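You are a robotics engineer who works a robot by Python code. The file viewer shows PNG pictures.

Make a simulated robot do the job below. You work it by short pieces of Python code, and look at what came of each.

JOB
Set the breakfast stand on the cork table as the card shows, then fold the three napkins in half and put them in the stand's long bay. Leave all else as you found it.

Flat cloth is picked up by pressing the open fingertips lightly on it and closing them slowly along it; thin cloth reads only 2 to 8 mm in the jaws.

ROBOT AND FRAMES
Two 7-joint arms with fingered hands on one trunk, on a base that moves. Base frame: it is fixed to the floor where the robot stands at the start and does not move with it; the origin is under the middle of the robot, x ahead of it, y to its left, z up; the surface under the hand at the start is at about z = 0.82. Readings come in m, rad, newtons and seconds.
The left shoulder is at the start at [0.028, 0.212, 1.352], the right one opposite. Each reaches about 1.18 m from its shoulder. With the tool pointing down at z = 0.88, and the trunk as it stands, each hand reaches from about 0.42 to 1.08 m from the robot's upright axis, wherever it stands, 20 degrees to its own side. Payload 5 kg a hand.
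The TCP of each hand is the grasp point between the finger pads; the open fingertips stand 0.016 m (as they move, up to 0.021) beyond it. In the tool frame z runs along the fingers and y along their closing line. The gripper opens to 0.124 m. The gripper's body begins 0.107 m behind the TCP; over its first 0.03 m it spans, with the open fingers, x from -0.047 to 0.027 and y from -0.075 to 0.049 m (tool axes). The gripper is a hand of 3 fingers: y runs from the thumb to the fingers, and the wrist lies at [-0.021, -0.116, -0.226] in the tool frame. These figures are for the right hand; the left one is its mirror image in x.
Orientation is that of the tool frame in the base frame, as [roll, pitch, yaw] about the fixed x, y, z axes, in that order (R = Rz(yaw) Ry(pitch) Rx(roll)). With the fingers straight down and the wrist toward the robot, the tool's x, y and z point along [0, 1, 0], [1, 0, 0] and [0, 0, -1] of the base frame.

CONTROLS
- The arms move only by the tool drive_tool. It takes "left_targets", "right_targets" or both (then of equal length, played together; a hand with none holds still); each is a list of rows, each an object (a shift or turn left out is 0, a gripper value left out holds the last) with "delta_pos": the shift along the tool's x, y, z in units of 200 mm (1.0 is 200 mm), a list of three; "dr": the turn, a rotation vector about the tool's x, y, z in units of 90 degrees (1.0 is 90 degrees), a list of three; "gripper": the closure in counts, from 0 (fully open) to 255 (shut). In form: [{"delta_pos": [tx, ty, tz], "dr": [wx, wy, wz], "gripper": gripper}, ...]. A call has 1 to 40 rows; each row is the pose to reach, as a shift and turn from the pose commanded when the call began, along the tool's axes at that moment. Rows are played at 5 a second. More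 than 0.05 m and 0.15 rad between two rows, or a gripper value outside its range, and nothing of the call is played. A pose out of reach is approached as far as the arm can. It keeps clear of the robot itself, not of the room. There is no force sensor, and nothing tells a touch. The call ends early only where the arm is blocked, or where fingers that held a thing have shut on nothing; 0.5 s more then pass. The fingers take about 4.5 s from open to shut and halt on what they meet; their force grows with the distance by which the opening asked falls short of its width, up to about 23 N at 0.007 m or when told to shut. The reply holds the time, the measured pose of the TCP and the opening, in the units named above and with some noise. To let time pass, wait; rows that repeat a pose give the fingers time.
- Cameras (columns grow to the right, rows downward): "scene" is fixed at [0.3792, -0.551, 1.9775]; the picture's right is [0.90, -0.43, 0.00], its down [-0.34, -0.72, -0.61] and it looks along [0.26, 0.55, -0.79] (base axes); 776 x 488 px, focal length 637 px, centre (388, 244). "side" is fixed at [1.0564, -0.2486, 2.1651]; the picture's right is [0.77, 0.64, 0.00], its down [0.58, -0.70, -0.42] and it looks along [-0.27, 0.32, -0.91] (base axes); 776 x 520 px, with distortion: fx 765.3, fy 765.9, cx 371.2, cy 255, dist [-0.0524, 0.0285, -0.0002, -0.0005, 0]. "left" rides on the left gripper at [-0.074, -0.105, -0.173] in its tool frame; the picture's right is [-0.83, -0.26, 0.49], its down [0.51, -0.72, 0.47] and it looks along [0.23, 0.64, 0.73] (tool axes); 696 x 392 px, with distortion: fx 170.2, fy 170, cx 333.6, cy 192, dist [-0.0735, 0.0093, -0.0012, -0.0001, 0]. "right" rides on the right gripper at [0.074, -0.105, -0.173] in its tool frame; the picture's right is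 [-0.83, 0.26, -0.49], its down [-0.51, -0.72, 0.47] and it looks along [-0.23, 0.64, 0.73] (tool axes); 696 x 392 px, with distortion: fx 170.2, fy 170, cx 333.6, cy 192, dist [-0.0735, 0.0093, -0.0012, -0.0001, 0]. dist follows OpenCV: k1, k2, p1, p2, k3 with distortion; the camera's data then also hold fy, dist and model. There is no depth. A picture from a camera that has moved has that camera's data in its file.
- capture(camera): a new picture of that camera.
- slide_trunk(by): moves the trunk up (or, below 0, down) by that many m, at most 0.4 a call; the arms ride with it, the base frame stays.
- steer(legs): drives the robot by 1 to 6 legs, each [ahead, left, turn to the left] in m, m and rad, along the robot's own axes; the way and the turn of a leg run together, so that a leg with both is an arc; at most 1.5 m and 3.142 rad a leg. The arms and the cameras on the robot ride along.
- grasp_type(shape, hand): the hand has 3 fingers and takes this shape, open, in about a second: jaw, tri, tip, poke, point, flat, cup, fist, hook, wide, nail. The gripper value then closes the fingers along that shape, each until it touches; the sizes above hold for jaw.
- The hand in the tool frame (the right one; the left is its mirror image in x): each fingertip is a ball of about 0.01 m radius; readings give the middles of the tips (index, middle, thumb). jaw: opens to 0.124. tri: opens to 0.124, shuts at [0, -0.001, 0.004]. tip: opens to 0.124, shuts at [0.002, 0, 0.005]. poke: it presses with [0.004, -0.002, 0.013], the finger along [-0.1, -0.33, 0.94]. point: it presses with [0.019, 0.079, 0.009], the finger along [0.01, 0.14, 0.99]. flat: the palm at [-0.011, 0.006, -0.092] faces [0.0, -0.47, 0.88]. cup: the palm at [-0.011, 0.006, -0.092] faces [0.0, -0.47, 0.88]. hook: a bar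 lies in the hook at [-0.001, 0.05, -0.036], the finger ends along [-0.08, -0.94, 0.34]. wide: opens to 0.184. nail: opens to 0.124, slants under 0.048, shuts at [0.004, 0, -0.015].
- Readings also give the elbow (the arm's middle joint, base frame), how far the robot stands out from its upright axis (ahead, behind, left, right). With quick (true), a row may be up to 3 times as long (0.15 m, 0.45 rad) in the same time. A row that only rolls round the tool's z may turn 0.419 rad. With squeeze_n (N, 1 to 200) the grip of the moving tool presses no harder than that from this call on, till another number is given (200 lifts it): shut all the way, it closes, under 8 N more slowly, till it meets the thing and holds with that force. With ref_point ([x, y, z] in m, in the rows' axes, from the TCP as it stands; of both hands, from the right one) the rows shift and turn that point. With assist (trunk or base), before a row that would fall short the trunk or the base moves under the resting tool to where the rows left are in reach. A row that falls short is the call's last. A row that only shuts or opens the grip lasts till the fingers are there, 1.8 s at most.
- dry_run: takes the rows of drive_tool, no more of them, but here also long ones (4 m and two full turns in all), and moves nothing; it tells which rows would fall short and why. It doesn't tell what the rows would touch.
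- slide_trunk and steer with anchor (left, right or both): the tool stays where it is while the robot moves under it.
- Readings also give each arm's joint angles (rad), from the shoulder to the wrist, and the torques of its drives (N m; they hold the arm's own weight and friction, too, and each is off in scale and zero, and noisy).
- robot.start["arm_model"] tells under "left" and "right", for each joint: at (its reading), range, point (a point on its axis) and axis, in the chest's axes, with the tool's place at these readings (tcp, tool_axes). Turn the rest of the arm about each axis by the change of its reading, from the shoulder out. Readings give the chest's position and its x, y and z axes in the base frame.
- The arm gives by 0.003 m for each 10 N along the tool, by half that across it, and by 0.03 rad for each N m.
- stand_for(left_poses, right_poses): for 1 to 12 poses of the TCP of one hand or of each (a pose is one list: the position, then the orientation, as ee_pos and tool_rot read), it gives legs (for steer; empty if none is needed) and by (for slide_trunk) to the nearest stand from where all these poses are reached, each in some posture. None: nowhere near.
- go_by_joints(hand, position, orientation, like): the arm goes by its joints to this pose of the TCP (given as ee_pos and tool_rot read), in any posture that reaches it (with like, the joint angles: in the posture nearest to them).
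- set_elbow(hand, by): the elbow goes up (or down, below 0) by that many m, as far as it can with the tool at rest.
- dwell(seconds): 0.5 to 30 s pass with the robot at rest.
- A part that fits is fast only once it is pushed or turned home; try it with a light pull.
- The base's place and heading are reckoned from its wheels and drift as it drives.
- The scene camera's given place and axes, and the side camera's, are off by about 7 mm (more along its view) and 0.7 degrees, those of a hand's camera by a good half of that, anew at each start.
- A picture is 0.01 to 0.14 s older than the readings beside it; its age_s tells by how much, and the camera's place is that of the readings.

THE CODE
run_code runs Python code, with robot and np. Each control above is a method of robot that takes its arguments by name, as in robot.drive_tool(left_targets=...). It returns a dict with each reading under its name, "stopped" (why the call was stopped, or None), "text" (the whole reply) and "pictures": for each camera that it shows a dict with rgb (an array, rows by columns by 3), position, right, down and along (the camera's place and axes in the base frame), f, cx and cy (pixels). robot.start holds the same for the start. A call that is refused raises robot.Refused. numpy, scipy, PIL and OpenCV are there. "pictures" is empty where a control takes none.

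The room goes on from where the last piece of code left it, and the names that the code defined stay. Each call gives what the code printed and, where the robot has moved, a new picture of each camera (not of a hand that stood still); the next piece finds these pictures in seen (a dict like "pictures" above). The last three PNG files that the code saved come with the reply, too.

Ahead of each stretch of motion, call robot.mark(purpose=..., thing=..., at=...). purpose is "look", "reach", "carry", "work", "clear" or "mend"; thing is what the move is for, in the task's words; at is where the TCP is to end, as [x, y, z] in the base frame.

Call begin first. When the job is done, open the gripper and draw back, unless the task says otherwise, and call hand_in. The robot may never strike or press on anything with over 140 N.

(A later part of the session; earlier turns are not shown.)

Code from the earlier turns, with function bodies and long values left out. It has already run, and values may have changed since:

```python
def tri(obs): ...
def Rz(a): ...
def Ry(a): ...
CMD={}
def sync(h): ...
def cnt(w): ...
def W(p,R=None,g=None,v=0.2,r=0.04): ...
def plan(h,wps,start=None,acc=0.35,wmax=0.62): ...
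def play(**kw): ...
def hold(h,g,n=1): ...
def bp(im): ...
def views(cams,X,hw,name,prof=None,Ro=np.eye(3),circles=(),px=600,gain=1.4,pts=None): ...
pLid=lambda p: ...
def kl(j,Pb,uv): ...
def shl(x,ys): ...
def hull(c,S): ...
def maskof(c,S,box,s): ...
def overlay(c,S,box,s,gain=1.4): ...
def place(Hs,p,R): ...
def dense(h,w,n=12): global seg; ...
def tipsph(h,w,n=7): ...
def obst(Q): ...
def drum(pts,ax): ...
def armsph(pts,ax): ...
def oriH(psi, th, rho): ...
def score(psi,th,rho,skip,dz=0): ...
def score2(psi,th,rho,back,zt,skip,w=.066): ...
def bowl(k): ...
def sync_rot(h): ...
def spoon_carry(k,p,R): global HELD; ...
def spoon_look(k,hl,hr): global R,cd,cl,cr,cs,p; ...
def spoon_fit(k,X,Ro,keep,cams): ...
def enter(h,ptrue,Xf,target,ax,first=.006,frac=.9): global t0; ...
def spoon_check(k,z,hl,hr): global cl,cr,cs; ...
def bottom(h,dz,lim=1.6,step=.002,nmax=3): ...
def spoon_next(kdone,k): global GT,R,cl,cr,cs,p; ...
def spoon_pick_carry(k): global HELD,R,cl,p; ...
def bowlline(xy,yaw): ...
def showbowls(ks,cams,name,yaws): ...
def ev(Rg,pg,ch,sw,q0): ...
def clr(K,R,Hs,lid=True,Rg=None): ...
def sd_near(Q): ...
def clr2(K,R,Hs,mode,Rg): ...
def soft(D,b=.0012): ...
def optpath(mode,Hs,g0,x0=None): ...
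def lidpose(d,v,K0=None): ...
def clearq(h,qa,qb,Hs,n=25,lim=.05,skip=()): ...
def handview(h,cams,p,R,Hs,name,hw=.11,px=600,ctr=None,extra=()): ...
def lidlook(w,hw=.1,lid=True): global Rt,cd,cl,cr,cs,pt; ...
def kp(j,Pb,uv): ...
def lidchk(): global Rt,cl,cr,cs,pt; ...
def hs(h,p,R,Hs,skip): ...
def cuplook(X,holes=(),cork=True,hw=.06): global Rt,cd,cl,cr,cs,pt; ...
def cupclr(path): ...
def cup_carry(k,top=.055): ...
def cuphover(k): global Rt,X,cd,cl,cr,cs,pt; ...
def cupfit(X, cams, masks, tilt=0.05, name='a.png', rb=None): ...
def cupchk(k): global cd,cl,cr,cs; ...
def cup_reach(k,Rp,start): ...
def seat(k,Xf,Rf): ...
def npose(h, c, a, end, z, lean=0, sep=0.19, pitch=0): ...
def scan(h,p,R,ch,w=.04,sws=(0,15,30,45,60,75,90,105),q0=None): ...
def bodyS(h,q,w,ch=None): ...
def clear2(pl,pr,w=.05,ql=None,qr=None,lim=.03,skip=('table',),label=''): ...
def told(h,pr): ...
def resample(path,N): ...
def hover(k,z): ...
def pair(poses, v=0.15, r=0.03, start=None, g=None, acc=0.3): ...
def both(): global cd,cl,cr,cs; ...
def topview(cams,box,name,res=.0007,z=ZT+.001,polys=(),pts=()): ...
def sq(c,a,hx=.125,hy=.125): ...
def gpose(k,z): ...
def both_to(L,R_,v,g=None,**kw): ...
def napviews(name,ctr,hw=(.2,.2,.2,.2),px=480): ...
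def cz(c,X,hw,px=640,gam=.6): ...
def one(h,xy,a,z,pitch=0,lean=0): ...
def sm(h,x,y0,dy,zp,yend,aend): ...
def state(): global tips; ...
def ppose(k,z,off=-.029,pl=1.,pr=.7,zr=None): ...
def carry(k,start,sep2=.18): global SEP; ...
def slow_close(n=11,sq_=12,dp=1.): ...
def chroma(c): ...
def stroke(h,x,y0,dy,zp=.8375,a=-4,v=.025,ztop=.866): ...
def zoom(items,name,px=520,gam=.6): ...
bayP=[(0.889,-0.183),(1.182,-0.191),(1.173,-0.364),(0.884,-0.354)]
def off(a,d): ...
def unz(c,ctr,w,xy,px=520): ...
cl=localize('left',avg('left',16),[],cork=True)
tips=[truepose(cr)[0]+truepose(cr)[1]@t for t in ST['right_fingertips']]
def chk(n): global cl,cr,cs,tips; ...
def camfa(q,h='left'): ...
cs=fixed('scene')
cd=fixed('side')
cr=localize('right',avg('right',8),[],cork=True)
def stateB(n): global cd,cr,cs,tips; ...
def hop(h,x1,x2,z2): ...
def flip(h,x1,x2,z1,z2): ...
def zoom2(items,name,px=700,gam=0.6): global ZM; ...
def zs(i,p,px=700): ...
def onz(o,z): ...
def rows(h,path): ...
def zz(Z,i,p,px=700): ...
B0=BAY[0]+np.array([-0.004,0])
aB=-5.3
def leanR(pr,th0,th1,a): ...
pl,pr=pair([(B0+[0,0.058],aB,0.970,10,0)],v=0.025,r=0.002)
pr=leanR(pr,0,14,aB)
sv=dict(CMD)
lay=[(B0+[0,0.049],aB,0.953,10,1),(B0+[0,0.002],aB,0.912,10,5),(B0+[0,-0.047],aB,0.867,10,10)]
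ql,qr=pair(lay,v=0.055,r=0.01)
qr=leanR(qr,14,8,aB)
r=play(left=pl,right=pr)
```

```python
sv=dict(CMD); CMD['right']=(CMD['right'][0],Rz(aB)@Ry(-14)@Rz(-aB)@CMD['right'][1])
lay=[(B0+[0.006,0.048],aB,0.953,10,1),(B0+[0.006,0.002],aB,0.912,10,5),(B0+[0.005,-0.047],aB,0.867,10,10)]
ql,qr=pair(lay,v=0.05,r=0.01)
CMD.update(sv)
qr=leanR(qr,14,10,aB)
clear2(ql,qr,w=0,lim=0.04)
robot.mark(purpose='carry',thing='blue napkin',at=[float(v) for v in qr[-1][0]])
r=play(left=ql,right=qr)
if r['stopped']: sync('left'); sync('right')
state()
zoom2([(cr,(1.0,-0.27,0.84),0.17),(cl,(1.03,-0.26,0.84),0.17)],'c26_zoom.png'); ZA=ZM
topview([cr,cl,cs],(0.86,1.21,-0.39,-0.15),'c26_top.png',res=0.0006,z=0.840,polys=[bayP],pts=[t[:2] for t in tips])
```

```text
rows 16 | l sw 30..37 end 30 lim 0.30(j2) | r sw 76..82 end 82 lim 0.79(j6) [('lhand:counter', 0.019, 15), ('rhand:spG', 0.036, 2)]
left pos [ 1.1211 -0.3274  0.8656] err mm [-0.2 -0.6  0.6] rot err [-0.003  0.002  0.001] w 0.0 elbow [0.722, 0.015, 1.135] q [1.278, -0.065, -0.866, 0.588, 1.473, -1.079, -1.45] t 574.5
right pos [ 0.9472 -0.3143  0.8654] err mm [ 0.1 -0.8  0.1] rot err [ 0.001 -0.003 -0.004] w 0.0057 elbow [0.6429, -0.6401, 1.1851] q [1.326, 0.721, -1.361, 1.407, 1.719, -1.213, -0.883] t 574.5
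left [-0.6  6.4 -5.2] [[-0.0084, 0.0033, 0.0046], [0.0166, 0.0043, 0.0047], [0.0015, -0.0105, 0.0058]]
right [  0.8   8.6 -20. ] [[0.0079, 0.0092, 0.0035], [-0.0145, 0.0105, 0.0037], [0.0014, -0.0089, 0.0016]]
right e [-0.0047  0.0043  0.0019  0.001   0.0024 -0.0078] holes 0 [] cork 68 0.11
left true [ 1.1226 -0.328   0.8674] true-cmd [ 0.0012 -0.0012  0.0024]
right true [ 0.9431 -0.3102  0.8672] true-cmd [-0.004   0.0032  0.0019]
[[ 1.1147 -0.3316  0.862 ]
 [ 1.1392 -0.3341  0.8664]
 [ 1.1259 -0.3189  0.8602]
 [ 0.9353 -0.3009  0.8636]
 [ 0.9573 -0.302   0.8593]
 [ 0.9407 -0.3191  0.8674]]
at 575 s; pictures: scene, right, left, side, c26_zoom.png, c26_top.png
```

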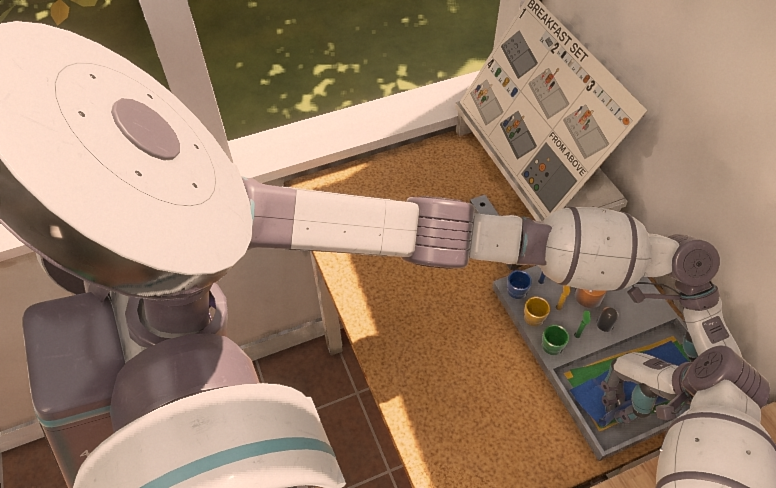

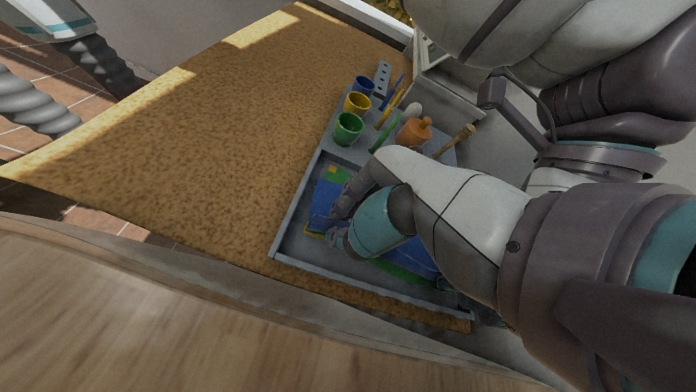

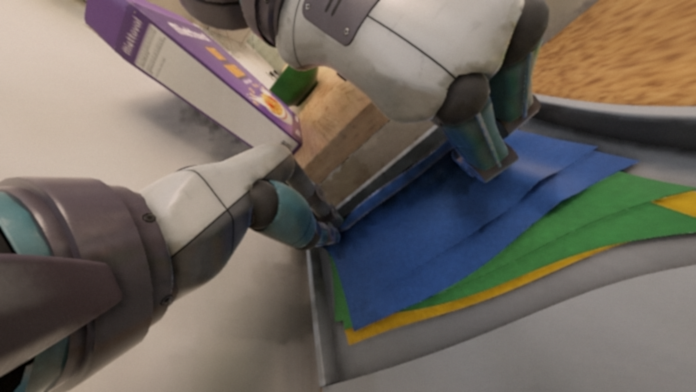

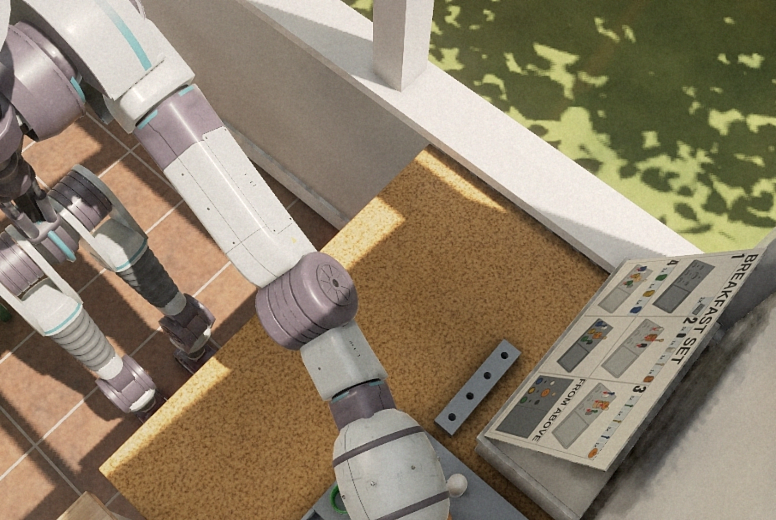

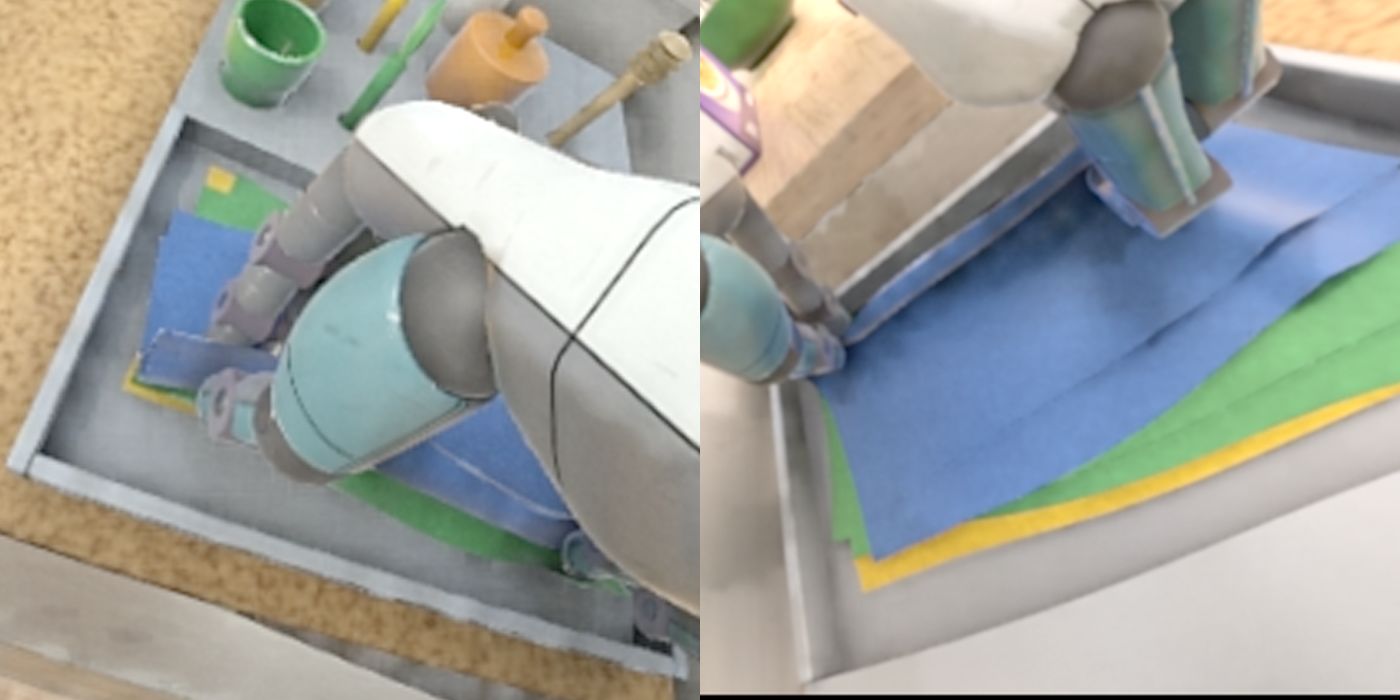

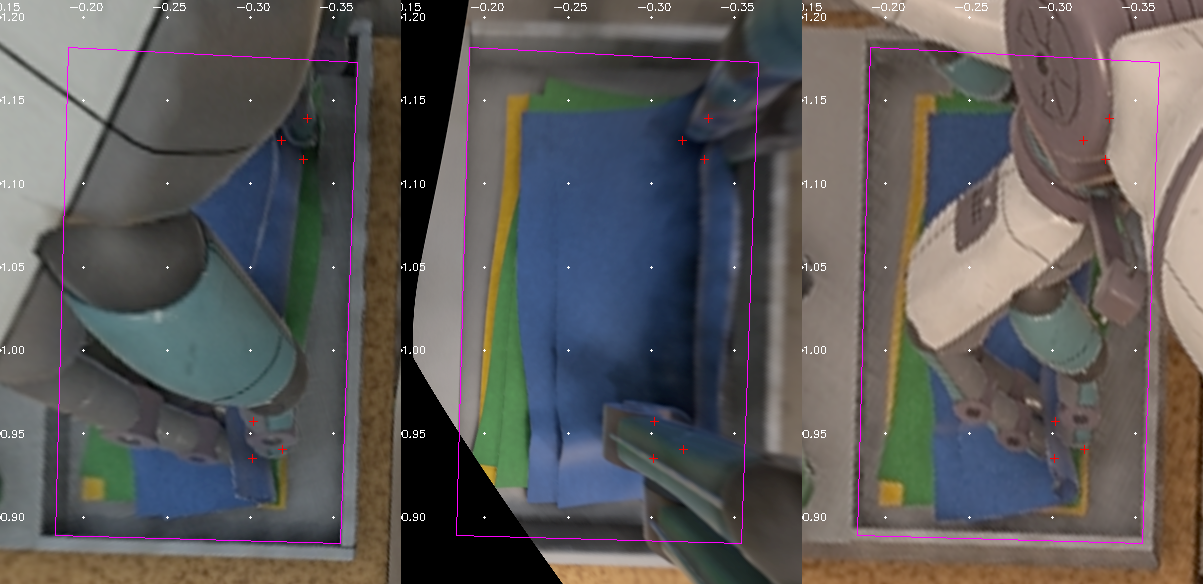

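```python
pl0,Rl0=CMD['left']; pr0,Rr0=CMD['right']
L=[(pl0,Rl0,cnt(0.016))]*4; R_=[(pr0,Rr0,cnt(0.022))]*4
L+=plan('left',[W(pl0+[0,0,0.025],Rl0,v=0.04,r=0.005),W(pl0+[0,0.004,0.068],Rl0,v=0.08,r=0.001)])
R_+=plan('right',[W(pr0+[0,-0.004,0.030],Rr0,v=0.045,r=0.005),W(pr0+[0,-0.004,0.072],Rr0,v=0.08,r=0.001)])
n=max(len(L),len(R_)); L+=[L[-1]]*(n-len(L)); R_+=[R_[-1]]*(n-len(R_))
clear2(L,R_,w=0.02,lim=0.04)
robot.mark(purpose='clear',thing='blue napkin',at=[float(v) for v in R_[-1][0]])
r=play(left=L,right=R_)
if r['stopped']: sync('left'); sync('right')
state()
zoom2([(cr,(1.0,-0.28,0.84),0.17),(cl,(1.03,-0.28,0.84),0.17)],'c27_zoom.png'); ZA=ZM
topview([cr,cl,cs],(0.86,1.21,-0.39,-0.15),'c27_top.png',res=0.0006,z=0.840,polys=[bayP],pts=[t[:2] for t in tips])
```

```text
rows 11 | l sw 42..44 end 44 lim 0.34(j2) | r sw 81..82 end 81 lim 0.72(j6) [('lhand:counter', 0.014, 0)]
left pos [ 1.1212 -0.3223  0.9326] err mm [-0.1  0.5 -0.4] rot err [-0.001  0.002  0.002] w 0.0147 elbow [0.736, 0.057, 1.157] q [1.342, 0.03, -1.009, 0.761, 1.58, -1.079, -1.295] t 578.0
right pos [ 0.9463 -0.3179  0.9375] err mm [-0.8 -0.4  0.2] rot err [ 0.001 -0.004 -0.003] w 0.0197 elbow [0.6441, -0.656, 1.216] q [1.403, 0.763, -1.342, 1.487, 1.752, -1.279, -0.819] t 578.0
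left [-0.8  3.8 -7.6] [[-0.0082, 0.0172, 0.0049], [0.0145, 0.0178, 0.005], [-0.0011, -0.0182, 0.004]]
right [  1.2   8.8 -20.3] [[0.0081, 0.0206, 0.0055], [-0.0144, 0.0218, 0.0055], [0.001, -0.0217, 0.0035]]
right e [-0.0046  0.0041  0.0016  0.0014  0.0018 -0.0079] holes 0 [] cork 69 0.12
left true [ 1.1229 -0.323   0.9345] true-cmd [ 0.0016 -0.0002  0.0015]
right true [ 0.9428 -0.3141  0.9389] true-cmd [-0.0043  0.0033  0.0016]
[[ 1.1141 -0.3403  0.9313]
 [ 1.1363 -0.3423  0.9353]
 [ 1.1241 -0.3059  0.9273]
 [ 0.9353 -0.2939  0.9314]
 [ 0.9574 -0.295   0.9273]
 [ 0.9396 -0.3359  0.9393]]
at 578 s; pictures: scene, right, left, side, c27_zoom.png, c27_top.png
```

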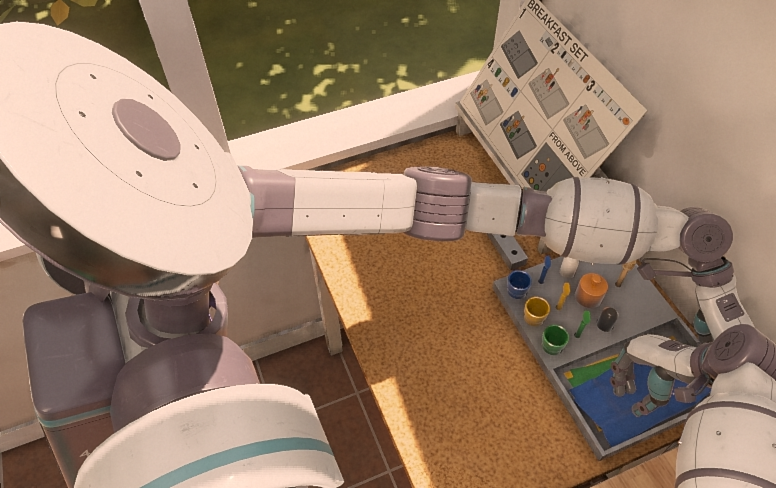

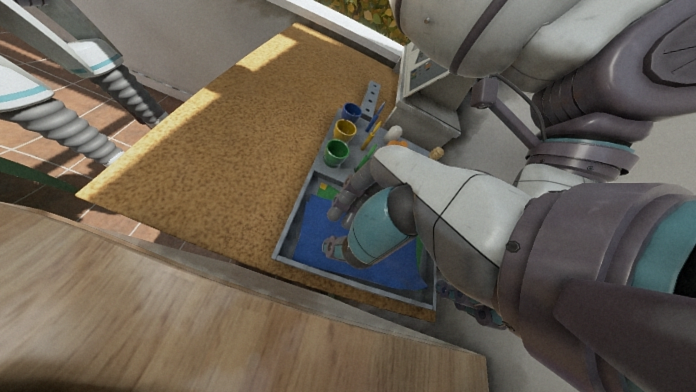

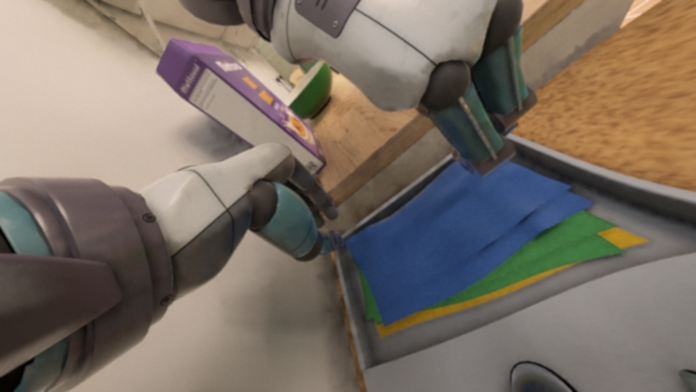

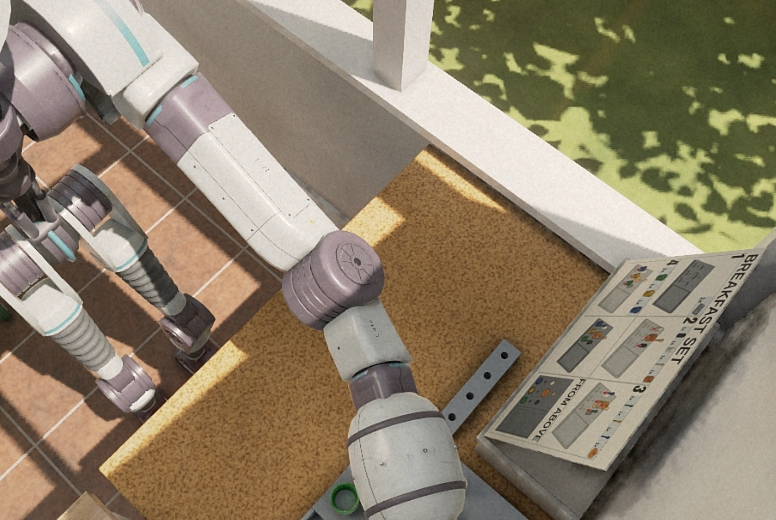

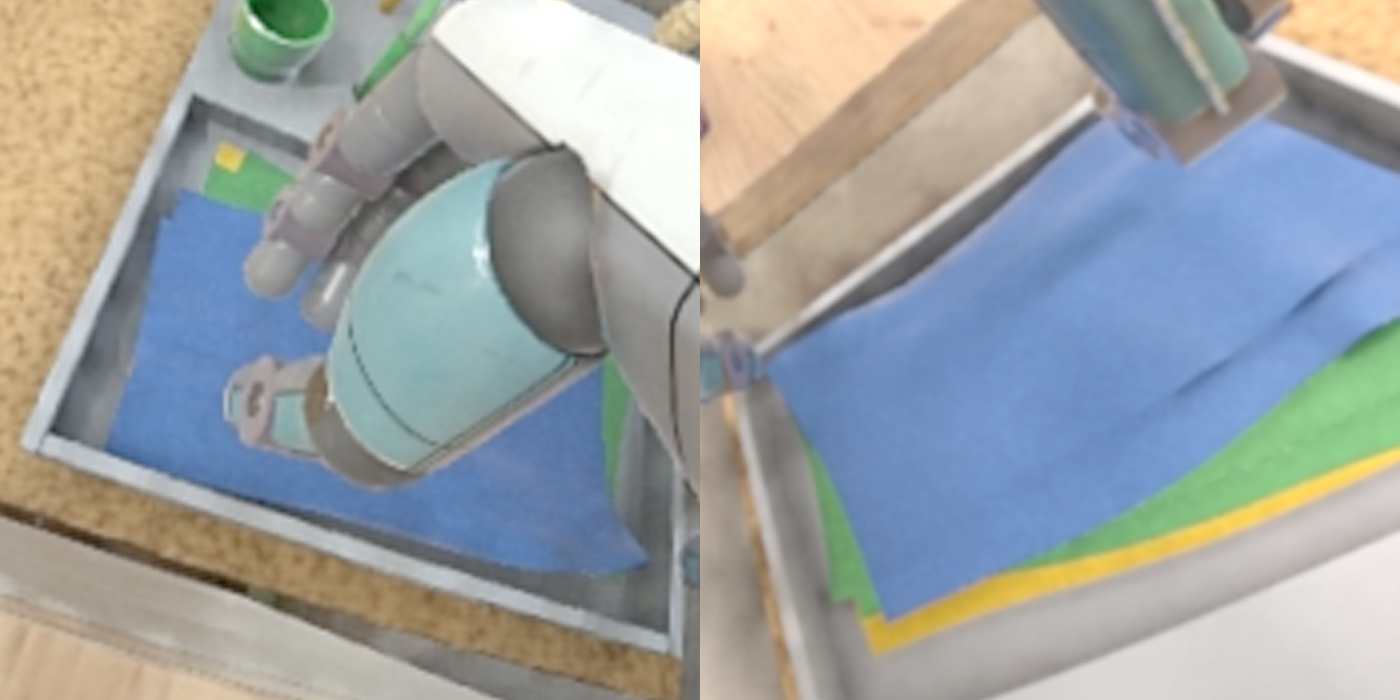

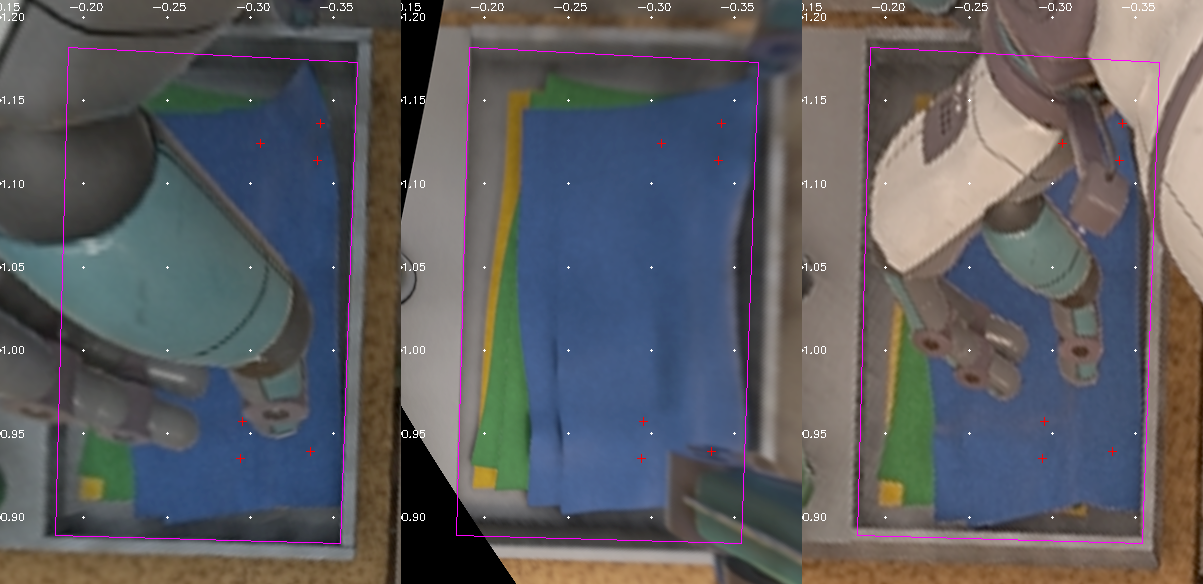

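```python
zoom2([(cr,(1.13,-0.33,0.85),0.07),(cl,(1.13,-0.33,0.85),0.07)],'c27_zoom2.png',gam=0.7); ZA=ZM
print(cr['position'],cl['position'])
```

```text
[ 0.8929 -0.3814  1.1376] [ 1.0283 -0.1803  1.0713]
at 578 s; pictures: c27_zoom2.png
```

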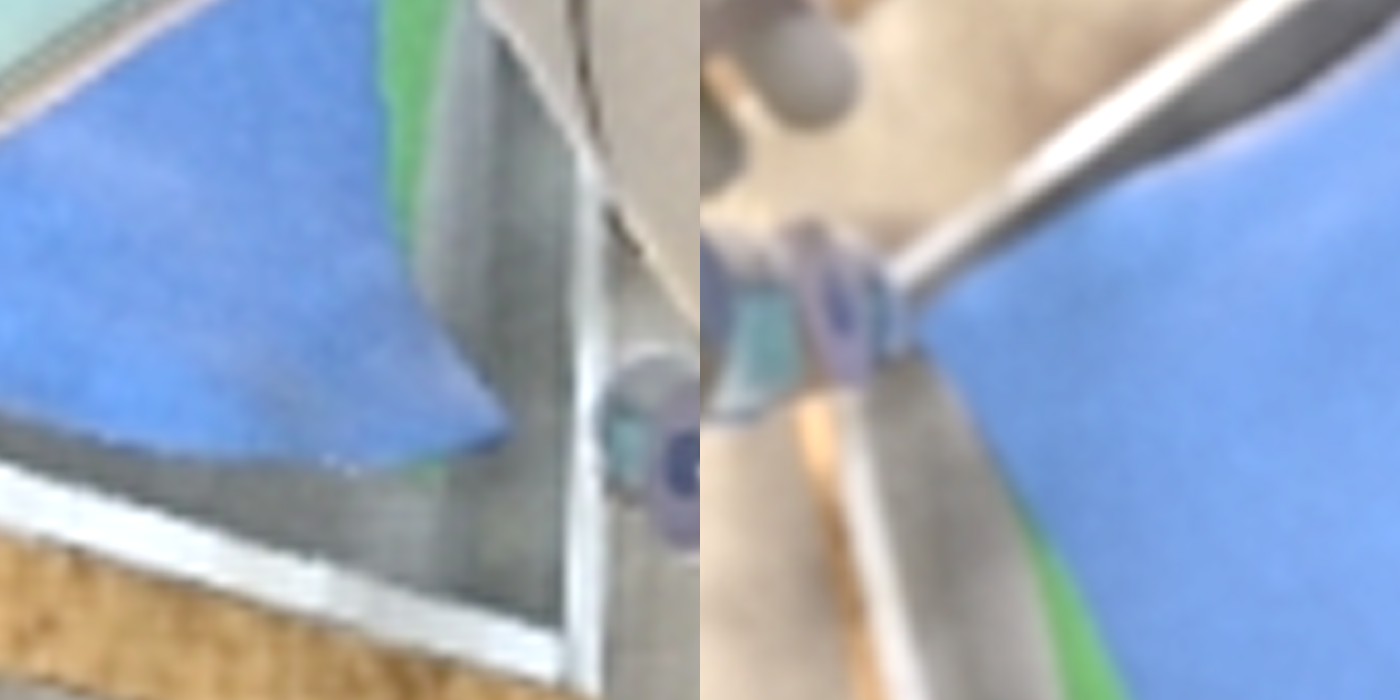

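```python
print('corner',tri([zz(ZA,0,(513,428)),zz(ZA,1,(920,325))]))
print('rim corner check',tri([zz(ZA,0,(563,635)),zz(ZA,1,(895,295))]))
```

```text
corner (array([ 1.145 , -0.3383,  0.8697]), array([-0.428 , -0.1362, -0.4622, -0.0095]))
rim corner check (array([ 1.164 , -0.3653,  0.8543]), array([-3.1495, -0.9165, -3.774 , -0.1149]))
at 578 s; pictures: none, as the robot has not moved
```

```python
tp=one('left',(1.1275,-0.3195),aB,0.8565,7,10)
L=plan('left',[W(*one('left',(1.1275,-0.3195),aB,0.885,7,10),v=0.08,r=0.005),W(*tp,v=0.035,r=0.001)])
L+=[L[-1]]*5
L+=plan('left',[W(*one('left',(1.1275,-0.3195),aB,0.885,7,10),v=0.05,r=0.005),W(*one('left',(1.120,-0.310),aB,0.935,9,10),v=0.09,r=0.001)],start=tp)
print(len(L)); clear2(L,hold('right',None,len(L)),w=0.016,lim=0.04)
print(robot.dry_run(left_targets=rows('left',L))['text'][:300])
```

```text
21
 rows 21 | l sw 51..53 end 53 lim 0.34(j2) | r sw 81..81 end 81 lim 0.72(j6) [('lhand:counter', 0.02, 7)]
every row is in reach
left fingertips at the last pose, as now bent (base frame): [[1.11, -0.327, 0.93], [1.133, -0.328, 0.934], [1.12, -0.291, 0.926]]
at 578 s; pictures: scene, side
```

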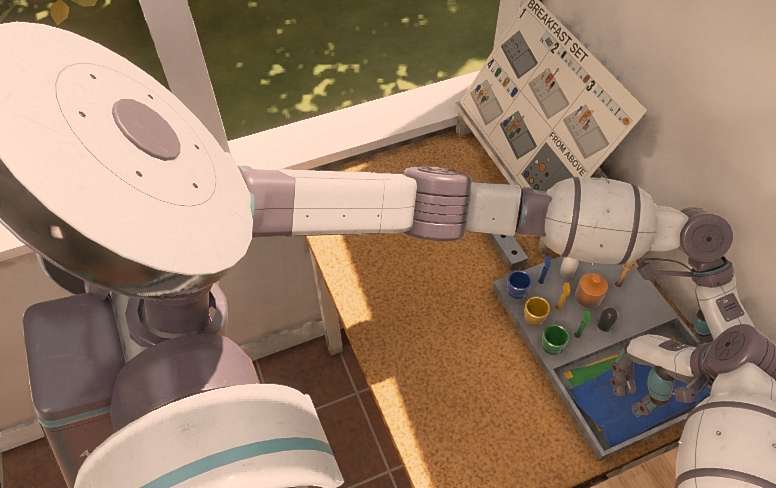

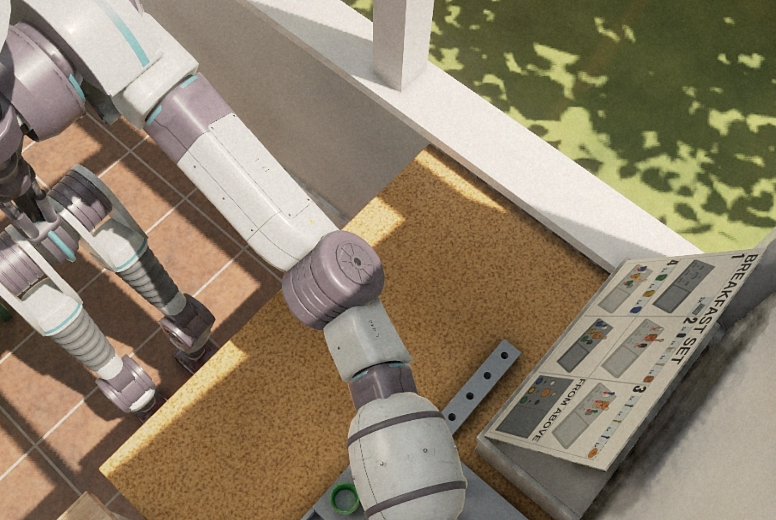

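```python
robot.mark(purpose='work',thing='blue napkin',at=[1.1275,-0.3195,0.8565])
r=play(left=L)
if r['stopped']: sync('left'); sync('right')
state()
zoom2([(cr,(1.13,-0.33,0.85),0.07),(cl,(1.13,-0.33,0.85),0.07)],'c28_zoom.png',gam=0.7); ZA=ZM
topview([cr,cl,cs],(0.86,1.21,-0.39,-0.15),'c28_top.png',res=0.0006,z=0.840,polys=[bayP])
```

```text
left pos [ 1.1189 -0.3087  0.933 ] err mm [0.2 0.  0. ] rot err [ 0.002 -0.001  0.004] w 0.0147 elbow [0.746, 0.084, 1.1799] q [1.408, 0.094, -1.216, 0.806, 1.756, -1.002, -1.276] t 582.6
left [-1.2  0.7 -9.9] [[-0.0082, 0.0172, 0.0049], [0.0145, 0.0178, 0.005], [-0.0011, -0.0182, 0.004]]
right [  1.1   8.7 -20.6] [[0.0081, 0.0206, 0.0055], [-0.0144, 0.0218, 0.0055], [0.001, -0.0217, 0.0035]]
right e [-0.0046  0.0042  0.0015  0.0012  0.0021 -0.0081] holes 0 [] cork 68 0.11
left true [ 1.1205 -0.3095  0.9347] true-cmd [ 0.0018 -0.0008  0.0017]
right true [ 0.9428 -0.3142  0.9386] true-cmd [-0.0042  0.0033  0.0013]
[[ 1.1117 -0.3267  0.9311]
 [ 1.1339 -0.3287  0.9351]
 [ 1.1216 -0.2922  0.9279]
 [ 0.9354 -0.294   0.9312]
 [ 0.9575 -0.2951  0.9271]
 [ 0.9396 -0.336   0.9391]]
at 583 s; pictures: scene, left, side, c28_zoom.png, c28_top.png
```

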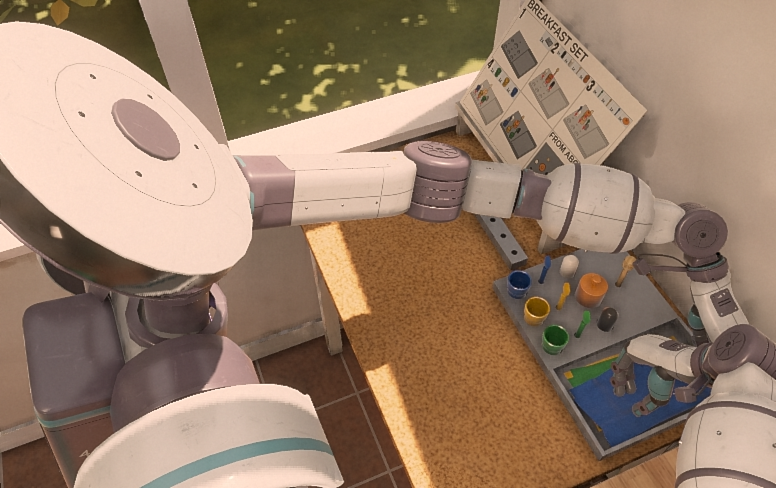

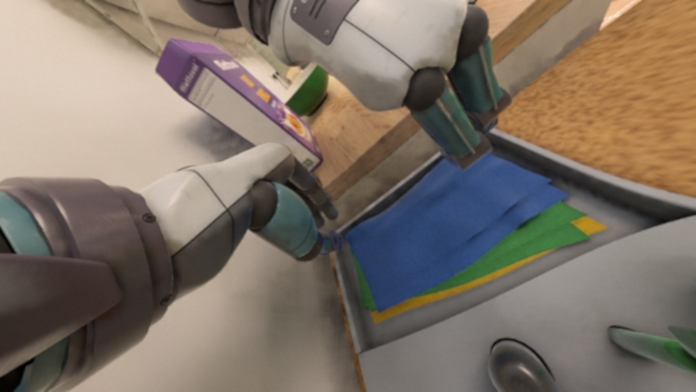

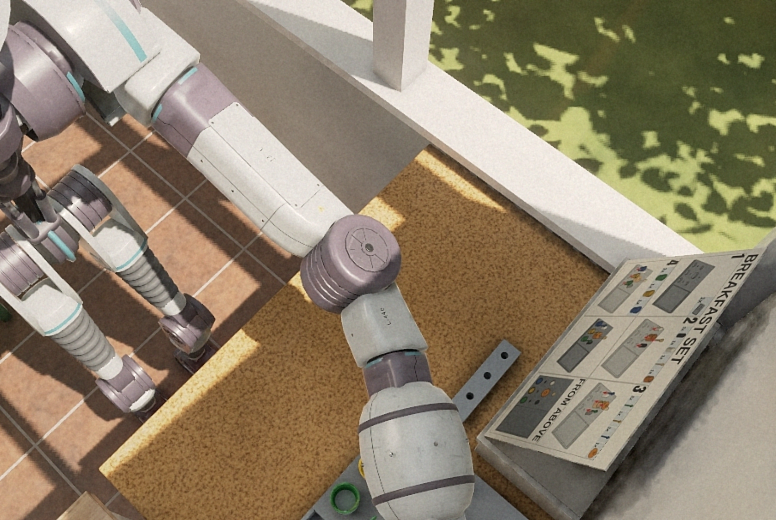

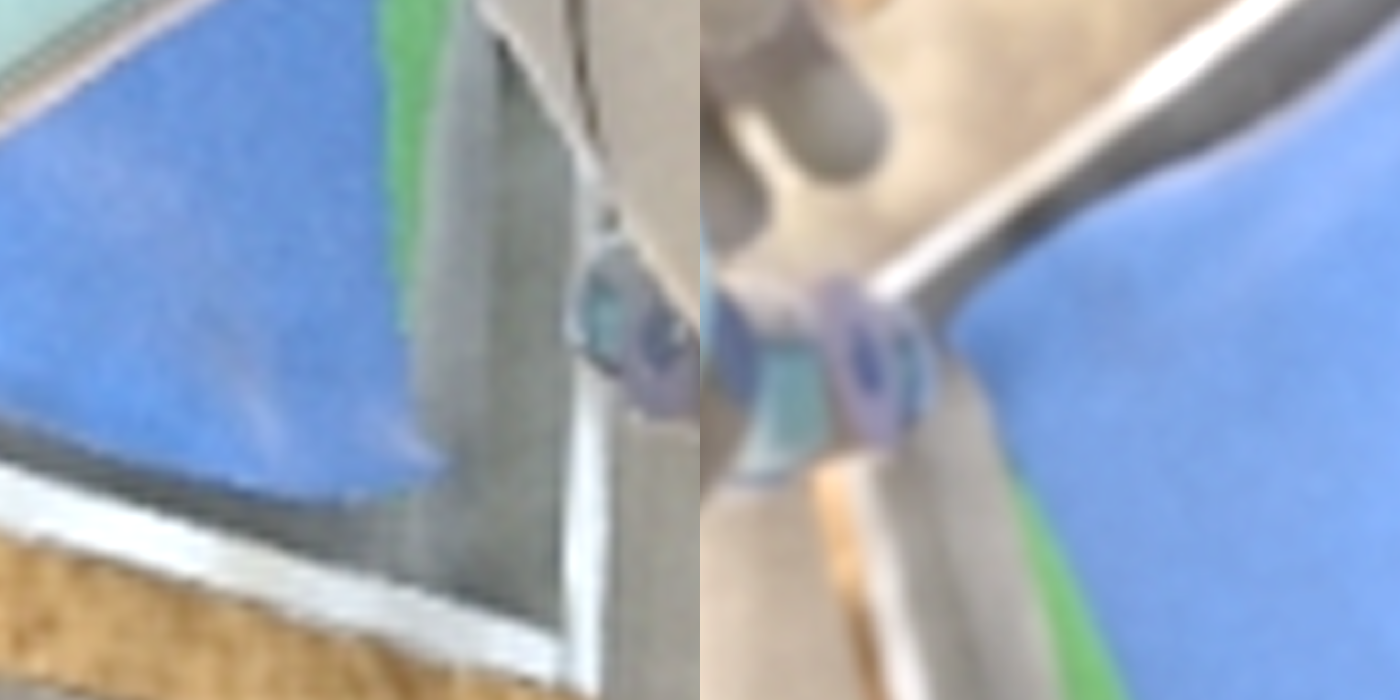

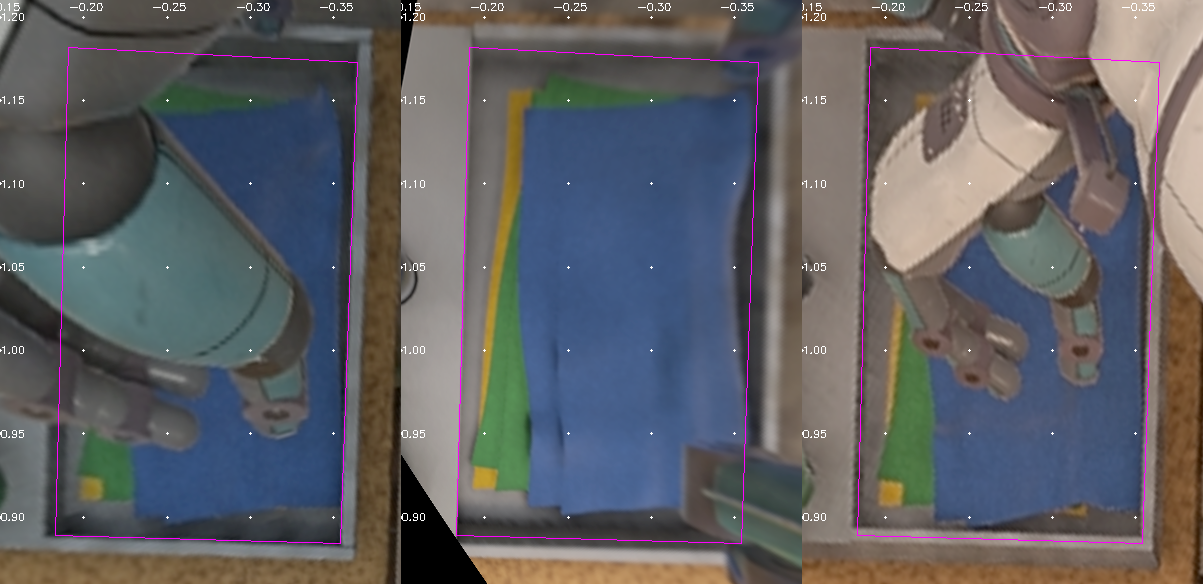

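```python
L=plan('left',[W(*one('left',(1.095,-0.275),aB,1.02,5,8),v=0.10,r=0.03),W(*one('left',(0.97,-0.16),aB,1.06,0,4),g=0,v=0.13,r=0.05),W(*one('left',(0.80,0.04),aB,1.05,0,0),g=0,v=0.13,r=0.001)])
R_=plan('right',[W(*one('right',(0.915,-0.30),aB,1.01,6,-6),v=0.10,r=0.03),W(*one('right',(0.72,-0.21),aB,1.03,0,0),g=0,v=0.10,r=0.001)])
n=max(len(L),len(R_)); L+=[L[-1]]*(n-len(L)); R_+=[R_[-1]]*(n-len(R_))
print(n,[q[2] for q in L],[q[2] for q in R_])
clear2(L[:6],R_[:6],w=0.03,lim=0.05)
clear2(L,R_,w=0.124,lim=0.08)
d=robot.dry_run(left_targets=rows('left',L),right_targets=rows('right',R_)); print(d['text'][:400])
```

```text
23 [None, None, None, None, None, 0, 0, 0, 0, 0, 0, 0, 0, 0, 0, 0, 0, 0, 0, 0, 0, 0, 0] [None, None, None, None, 0, 0, 0, 0, 0, 0, 0, 0, 0, 0, 0, 0, 0, 0, 0, 0, 0, 0, 0]
 rows 6 | l sw 65..70 end 70 lim 0.51(j2) | r sw 80..81 end 80 lim 0.73(j4) []
 rows 23 | l sw 65..82 end 82 lim 0.48(j4) | r sw 80..81 end 81 lim 0.22(j4) [('larm:post', 0.023, 22), ('lhand:counter', 0.033, 0), ('rhand:counter', 0.036, 0), ('larm:wall', 0.05, 0), ('larm:pane', 0.06, 22), ('rarm:box', 0.063, 0), ('lhand:wall', 0.065, 0), ('lhand-rhand', 0.068, 0), ('rhand:spG', 0.075, 0)]
every row is in reach
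left fingertips at the last pose, as now bent (base frame): [[0.789, 0.024, 1.043], [0.812, 0.022, 1.043], [0.8, 0.06, 1.044]]
right fingertips at the last pose, as now bent (base frame): [[0.718, -0.191, 1.023], [0.741, -0.193, 1.023], [0.722, -0.234, 1.024]]
at 583 s; pictures: scene, side
```

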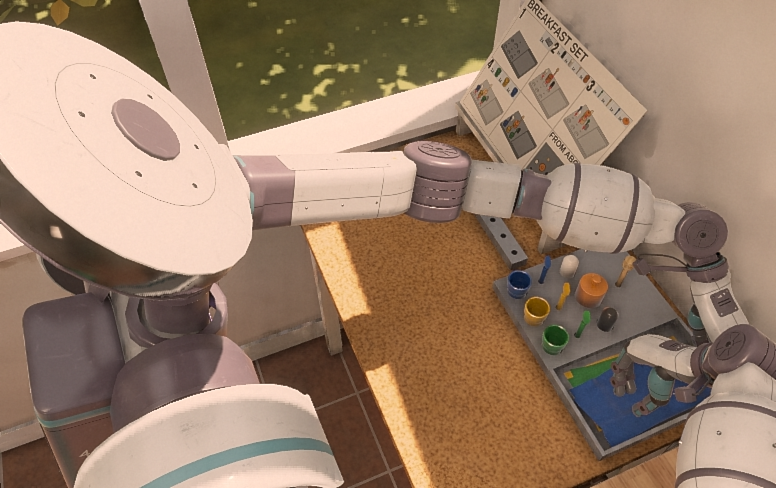

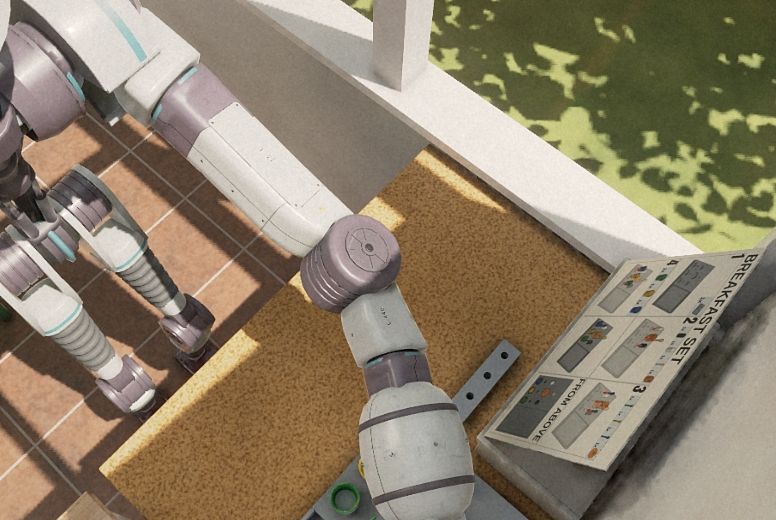

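```python
for le,re in [((0.82,-0.07,1.08),(0.68,-0.27,1.02)),((0.83,-0.10,1.09),(0.68,-0.28,1.01))]:
    L=plan('left',[W(*one('left',(1.095,-0.275),aB,1.02,5,8),v=0.09,r=0.03),W(*one('left',(0.98,-0.18),aB,1.075,0,4),g=0,v=0.10,r=0.05),W(*one('left',le[:2],aB,le[2],0,0),g=0,v=0.09,r=0.001)])
    R_=plan('right',[W(*one('right',(0.915,-0.30),aB,1.01,6,-6),v=0.10,r=0.03),W(*one('right',re[:2],aB,re[2],0,0),g=0,v=0.09,r=0.001)])
    n=max(len(L),len(R_)); L+=[L[-1]]*(n-len(L)); R_+=[R_[-1]]*(n-len(R_))
    print(n); clear2(L,R_,w=0.124,lim=0.11)
```

```text
26
 rows 26 | l sw 65..78 end 78 lim 0.50(j4) | r sw 80..85 end 85 lim 0.14(j4) [('lhand:counter', 0.032, 0), ('rhand:counter', 0.035, 0), ('larm:wall', 0.049, 0), ('rarm:box', 0.062, 0), ('lhand:wall', 0.065, 0), ('lhand-rhand', 0.068, 0), ('rhand:spG', 0.075, 0), ('rhand:cupG', 0.082, 0), ('lhand:stand', 0.083, 0), ('rhand:stand', 0.091, 0), ('lhand:box', 0.1, 0), ('lhand:pep', 0.101, 1), ('rhand:box', 0.106, 0), ('rhand:pep', 0.106, 0), ('lhand:spG', 0.108, 10)]
24
 rows 24 | l sw 65..77 end 77 lim 0.51(j2) | r sw 80..86 end 86 lim 0.15(j4) [('lhand:counter', 0.033, 0), ('rhand:counter', 0.036, 0), ('larm:wall', 0.05, 0), ('rarm:box', 0.063, 0), ('lhand:wall', 0.065, 0), ('lhand-rhand', 0.068, 0), ('rhand:spG', 0.075, 0), ('rhand:cupG', 0.082, 0), ('lhand:stand', 0.083, 0), ('rhand:stand', 0.091, 0), ('lhand:box', 0.101, 0), ('lhand:pep', 0.101, 1), ('rhand:pep', 0.106, 0), ('rhand:box', 0.107, 0), ('lhand:spG', 0.108, 9)]
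at 583 s; pictures: none, as the robot has not moved
```

```python
le,re=(0.82,-0.06,1.08),(0.70,-0.27,1.02)
L=plan('left',[W(*one('left',(1.095,-0.275),aB,1.02,5,8),v=0.09,r=0.03),W(*one('left',(0.98,-0.18),aB,1.075,0,4),g=0,v=0.10,r=0.05),W(*one('left',le[:2],aB,le[2],0,0),g=0,v=0.09,r=0.001)])
R_=plan('right',[W(*one('right',(0.915,-0.30),aB,1.01,6,-6),v=0.10,r=0.03),W(*one('right',re[:2],aB,re[2],0,0),g=0,v=0.06,r=0.001)])
n=max(len(L),len(R_)); L+=[L[-1]]*(n-len(L)); R_+=[R_[-1]]*(n-len(R_))
clear2(L[5:],R_[5:],w=0.124,lim=0.09,ql=None,qr=None) if False else None
ok=clear2(L,R_,w=0.124,lim=0.06)
robot.mark(purpose='clear',thing='blue napkin',at=list(le))
r=play(left=L,right=R_)
if r['stopped']: sync('left'); sync('right')
state()
zoom2([(cs,(1.03,-0.14,0.86),0.26),(cd,(1.03,-0.05,0.86),0.22)],'c29_zoom.png',px=760,gam=0.8)
```

```text
rows 26 | l sw 65..78 end 78 lim 0.50(j4) | r sw 80..85 end 85 lim 0.18(j4) [('lhand:counter', 0.032, 0), ('rhand:counter', 0.036, 0), ('larm:wall', 0.049, 0)]
left pos [ 0.8195 -0.0592  1.0781] err mm [ 0.8 -0.5  0.1] rot err [ 0.    -0.003  0.004] w 0.121 elbow [0.609, 0.4231, 1.2542] q [1.463, 0.892, -1.262, 2.011, 1.766, -1.161, -0.642] t 588.2
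right pos [ 0.7037 -0.2722  1.0183] err mm [ 0.  -0.2  0. ] rot err [ 0.001  0.003 -0.002] w 0.1175 elbow [0.5, -0.7771, 1.258] q [1.319, 1.164, -1.316, 2.328, 1.552, -0.956, -0.412] t 588.2
left [-5.1 -0.9 -8.4] [[-0.0098, 0.0706, 0.0041], [0.0169, 0.0714, 0.0045], [0.0001, -0.0716, 0.0018]]
right [ 0.3  6.  -4. ] [[0.0075, 0.0691, 0.0049], [-0.0164, 0.072, 0.0051], [-0.0004, -0.072, 0.0023]]
left e [ 0.0007 -0.0011  0.      0.0013 -0.0038 -0.0005] holes 0 [] cork 85 0.11
right e [-0.0042  0.0028 -0.0003  0.0102  0.0023 -0.0062] holes 0 [] cork 31 0.08
left true [ 0.8202 -0.0594  1.0783] true-cmd [ 0.0015 -0.0007  0.0003]
right true [ 0.7003 -0.2694  1.0179] true-cmd [-0.0034  0.0026 -0.0004]
[[ 0.8041 -0.1288  1.074 ]
 [ 0.8307 -0.132   1.0738]
 [ 0.8267  0.0119  1.0767]
 [ 0.6997 -0.1999  1.0136]
 [ 0.7238 -0.1994  1.0133]
 [ 0.6935 -0.3411  1.015 ]]
at 603 s; pictures: scene, right, left, side, c29_zoom.png
```

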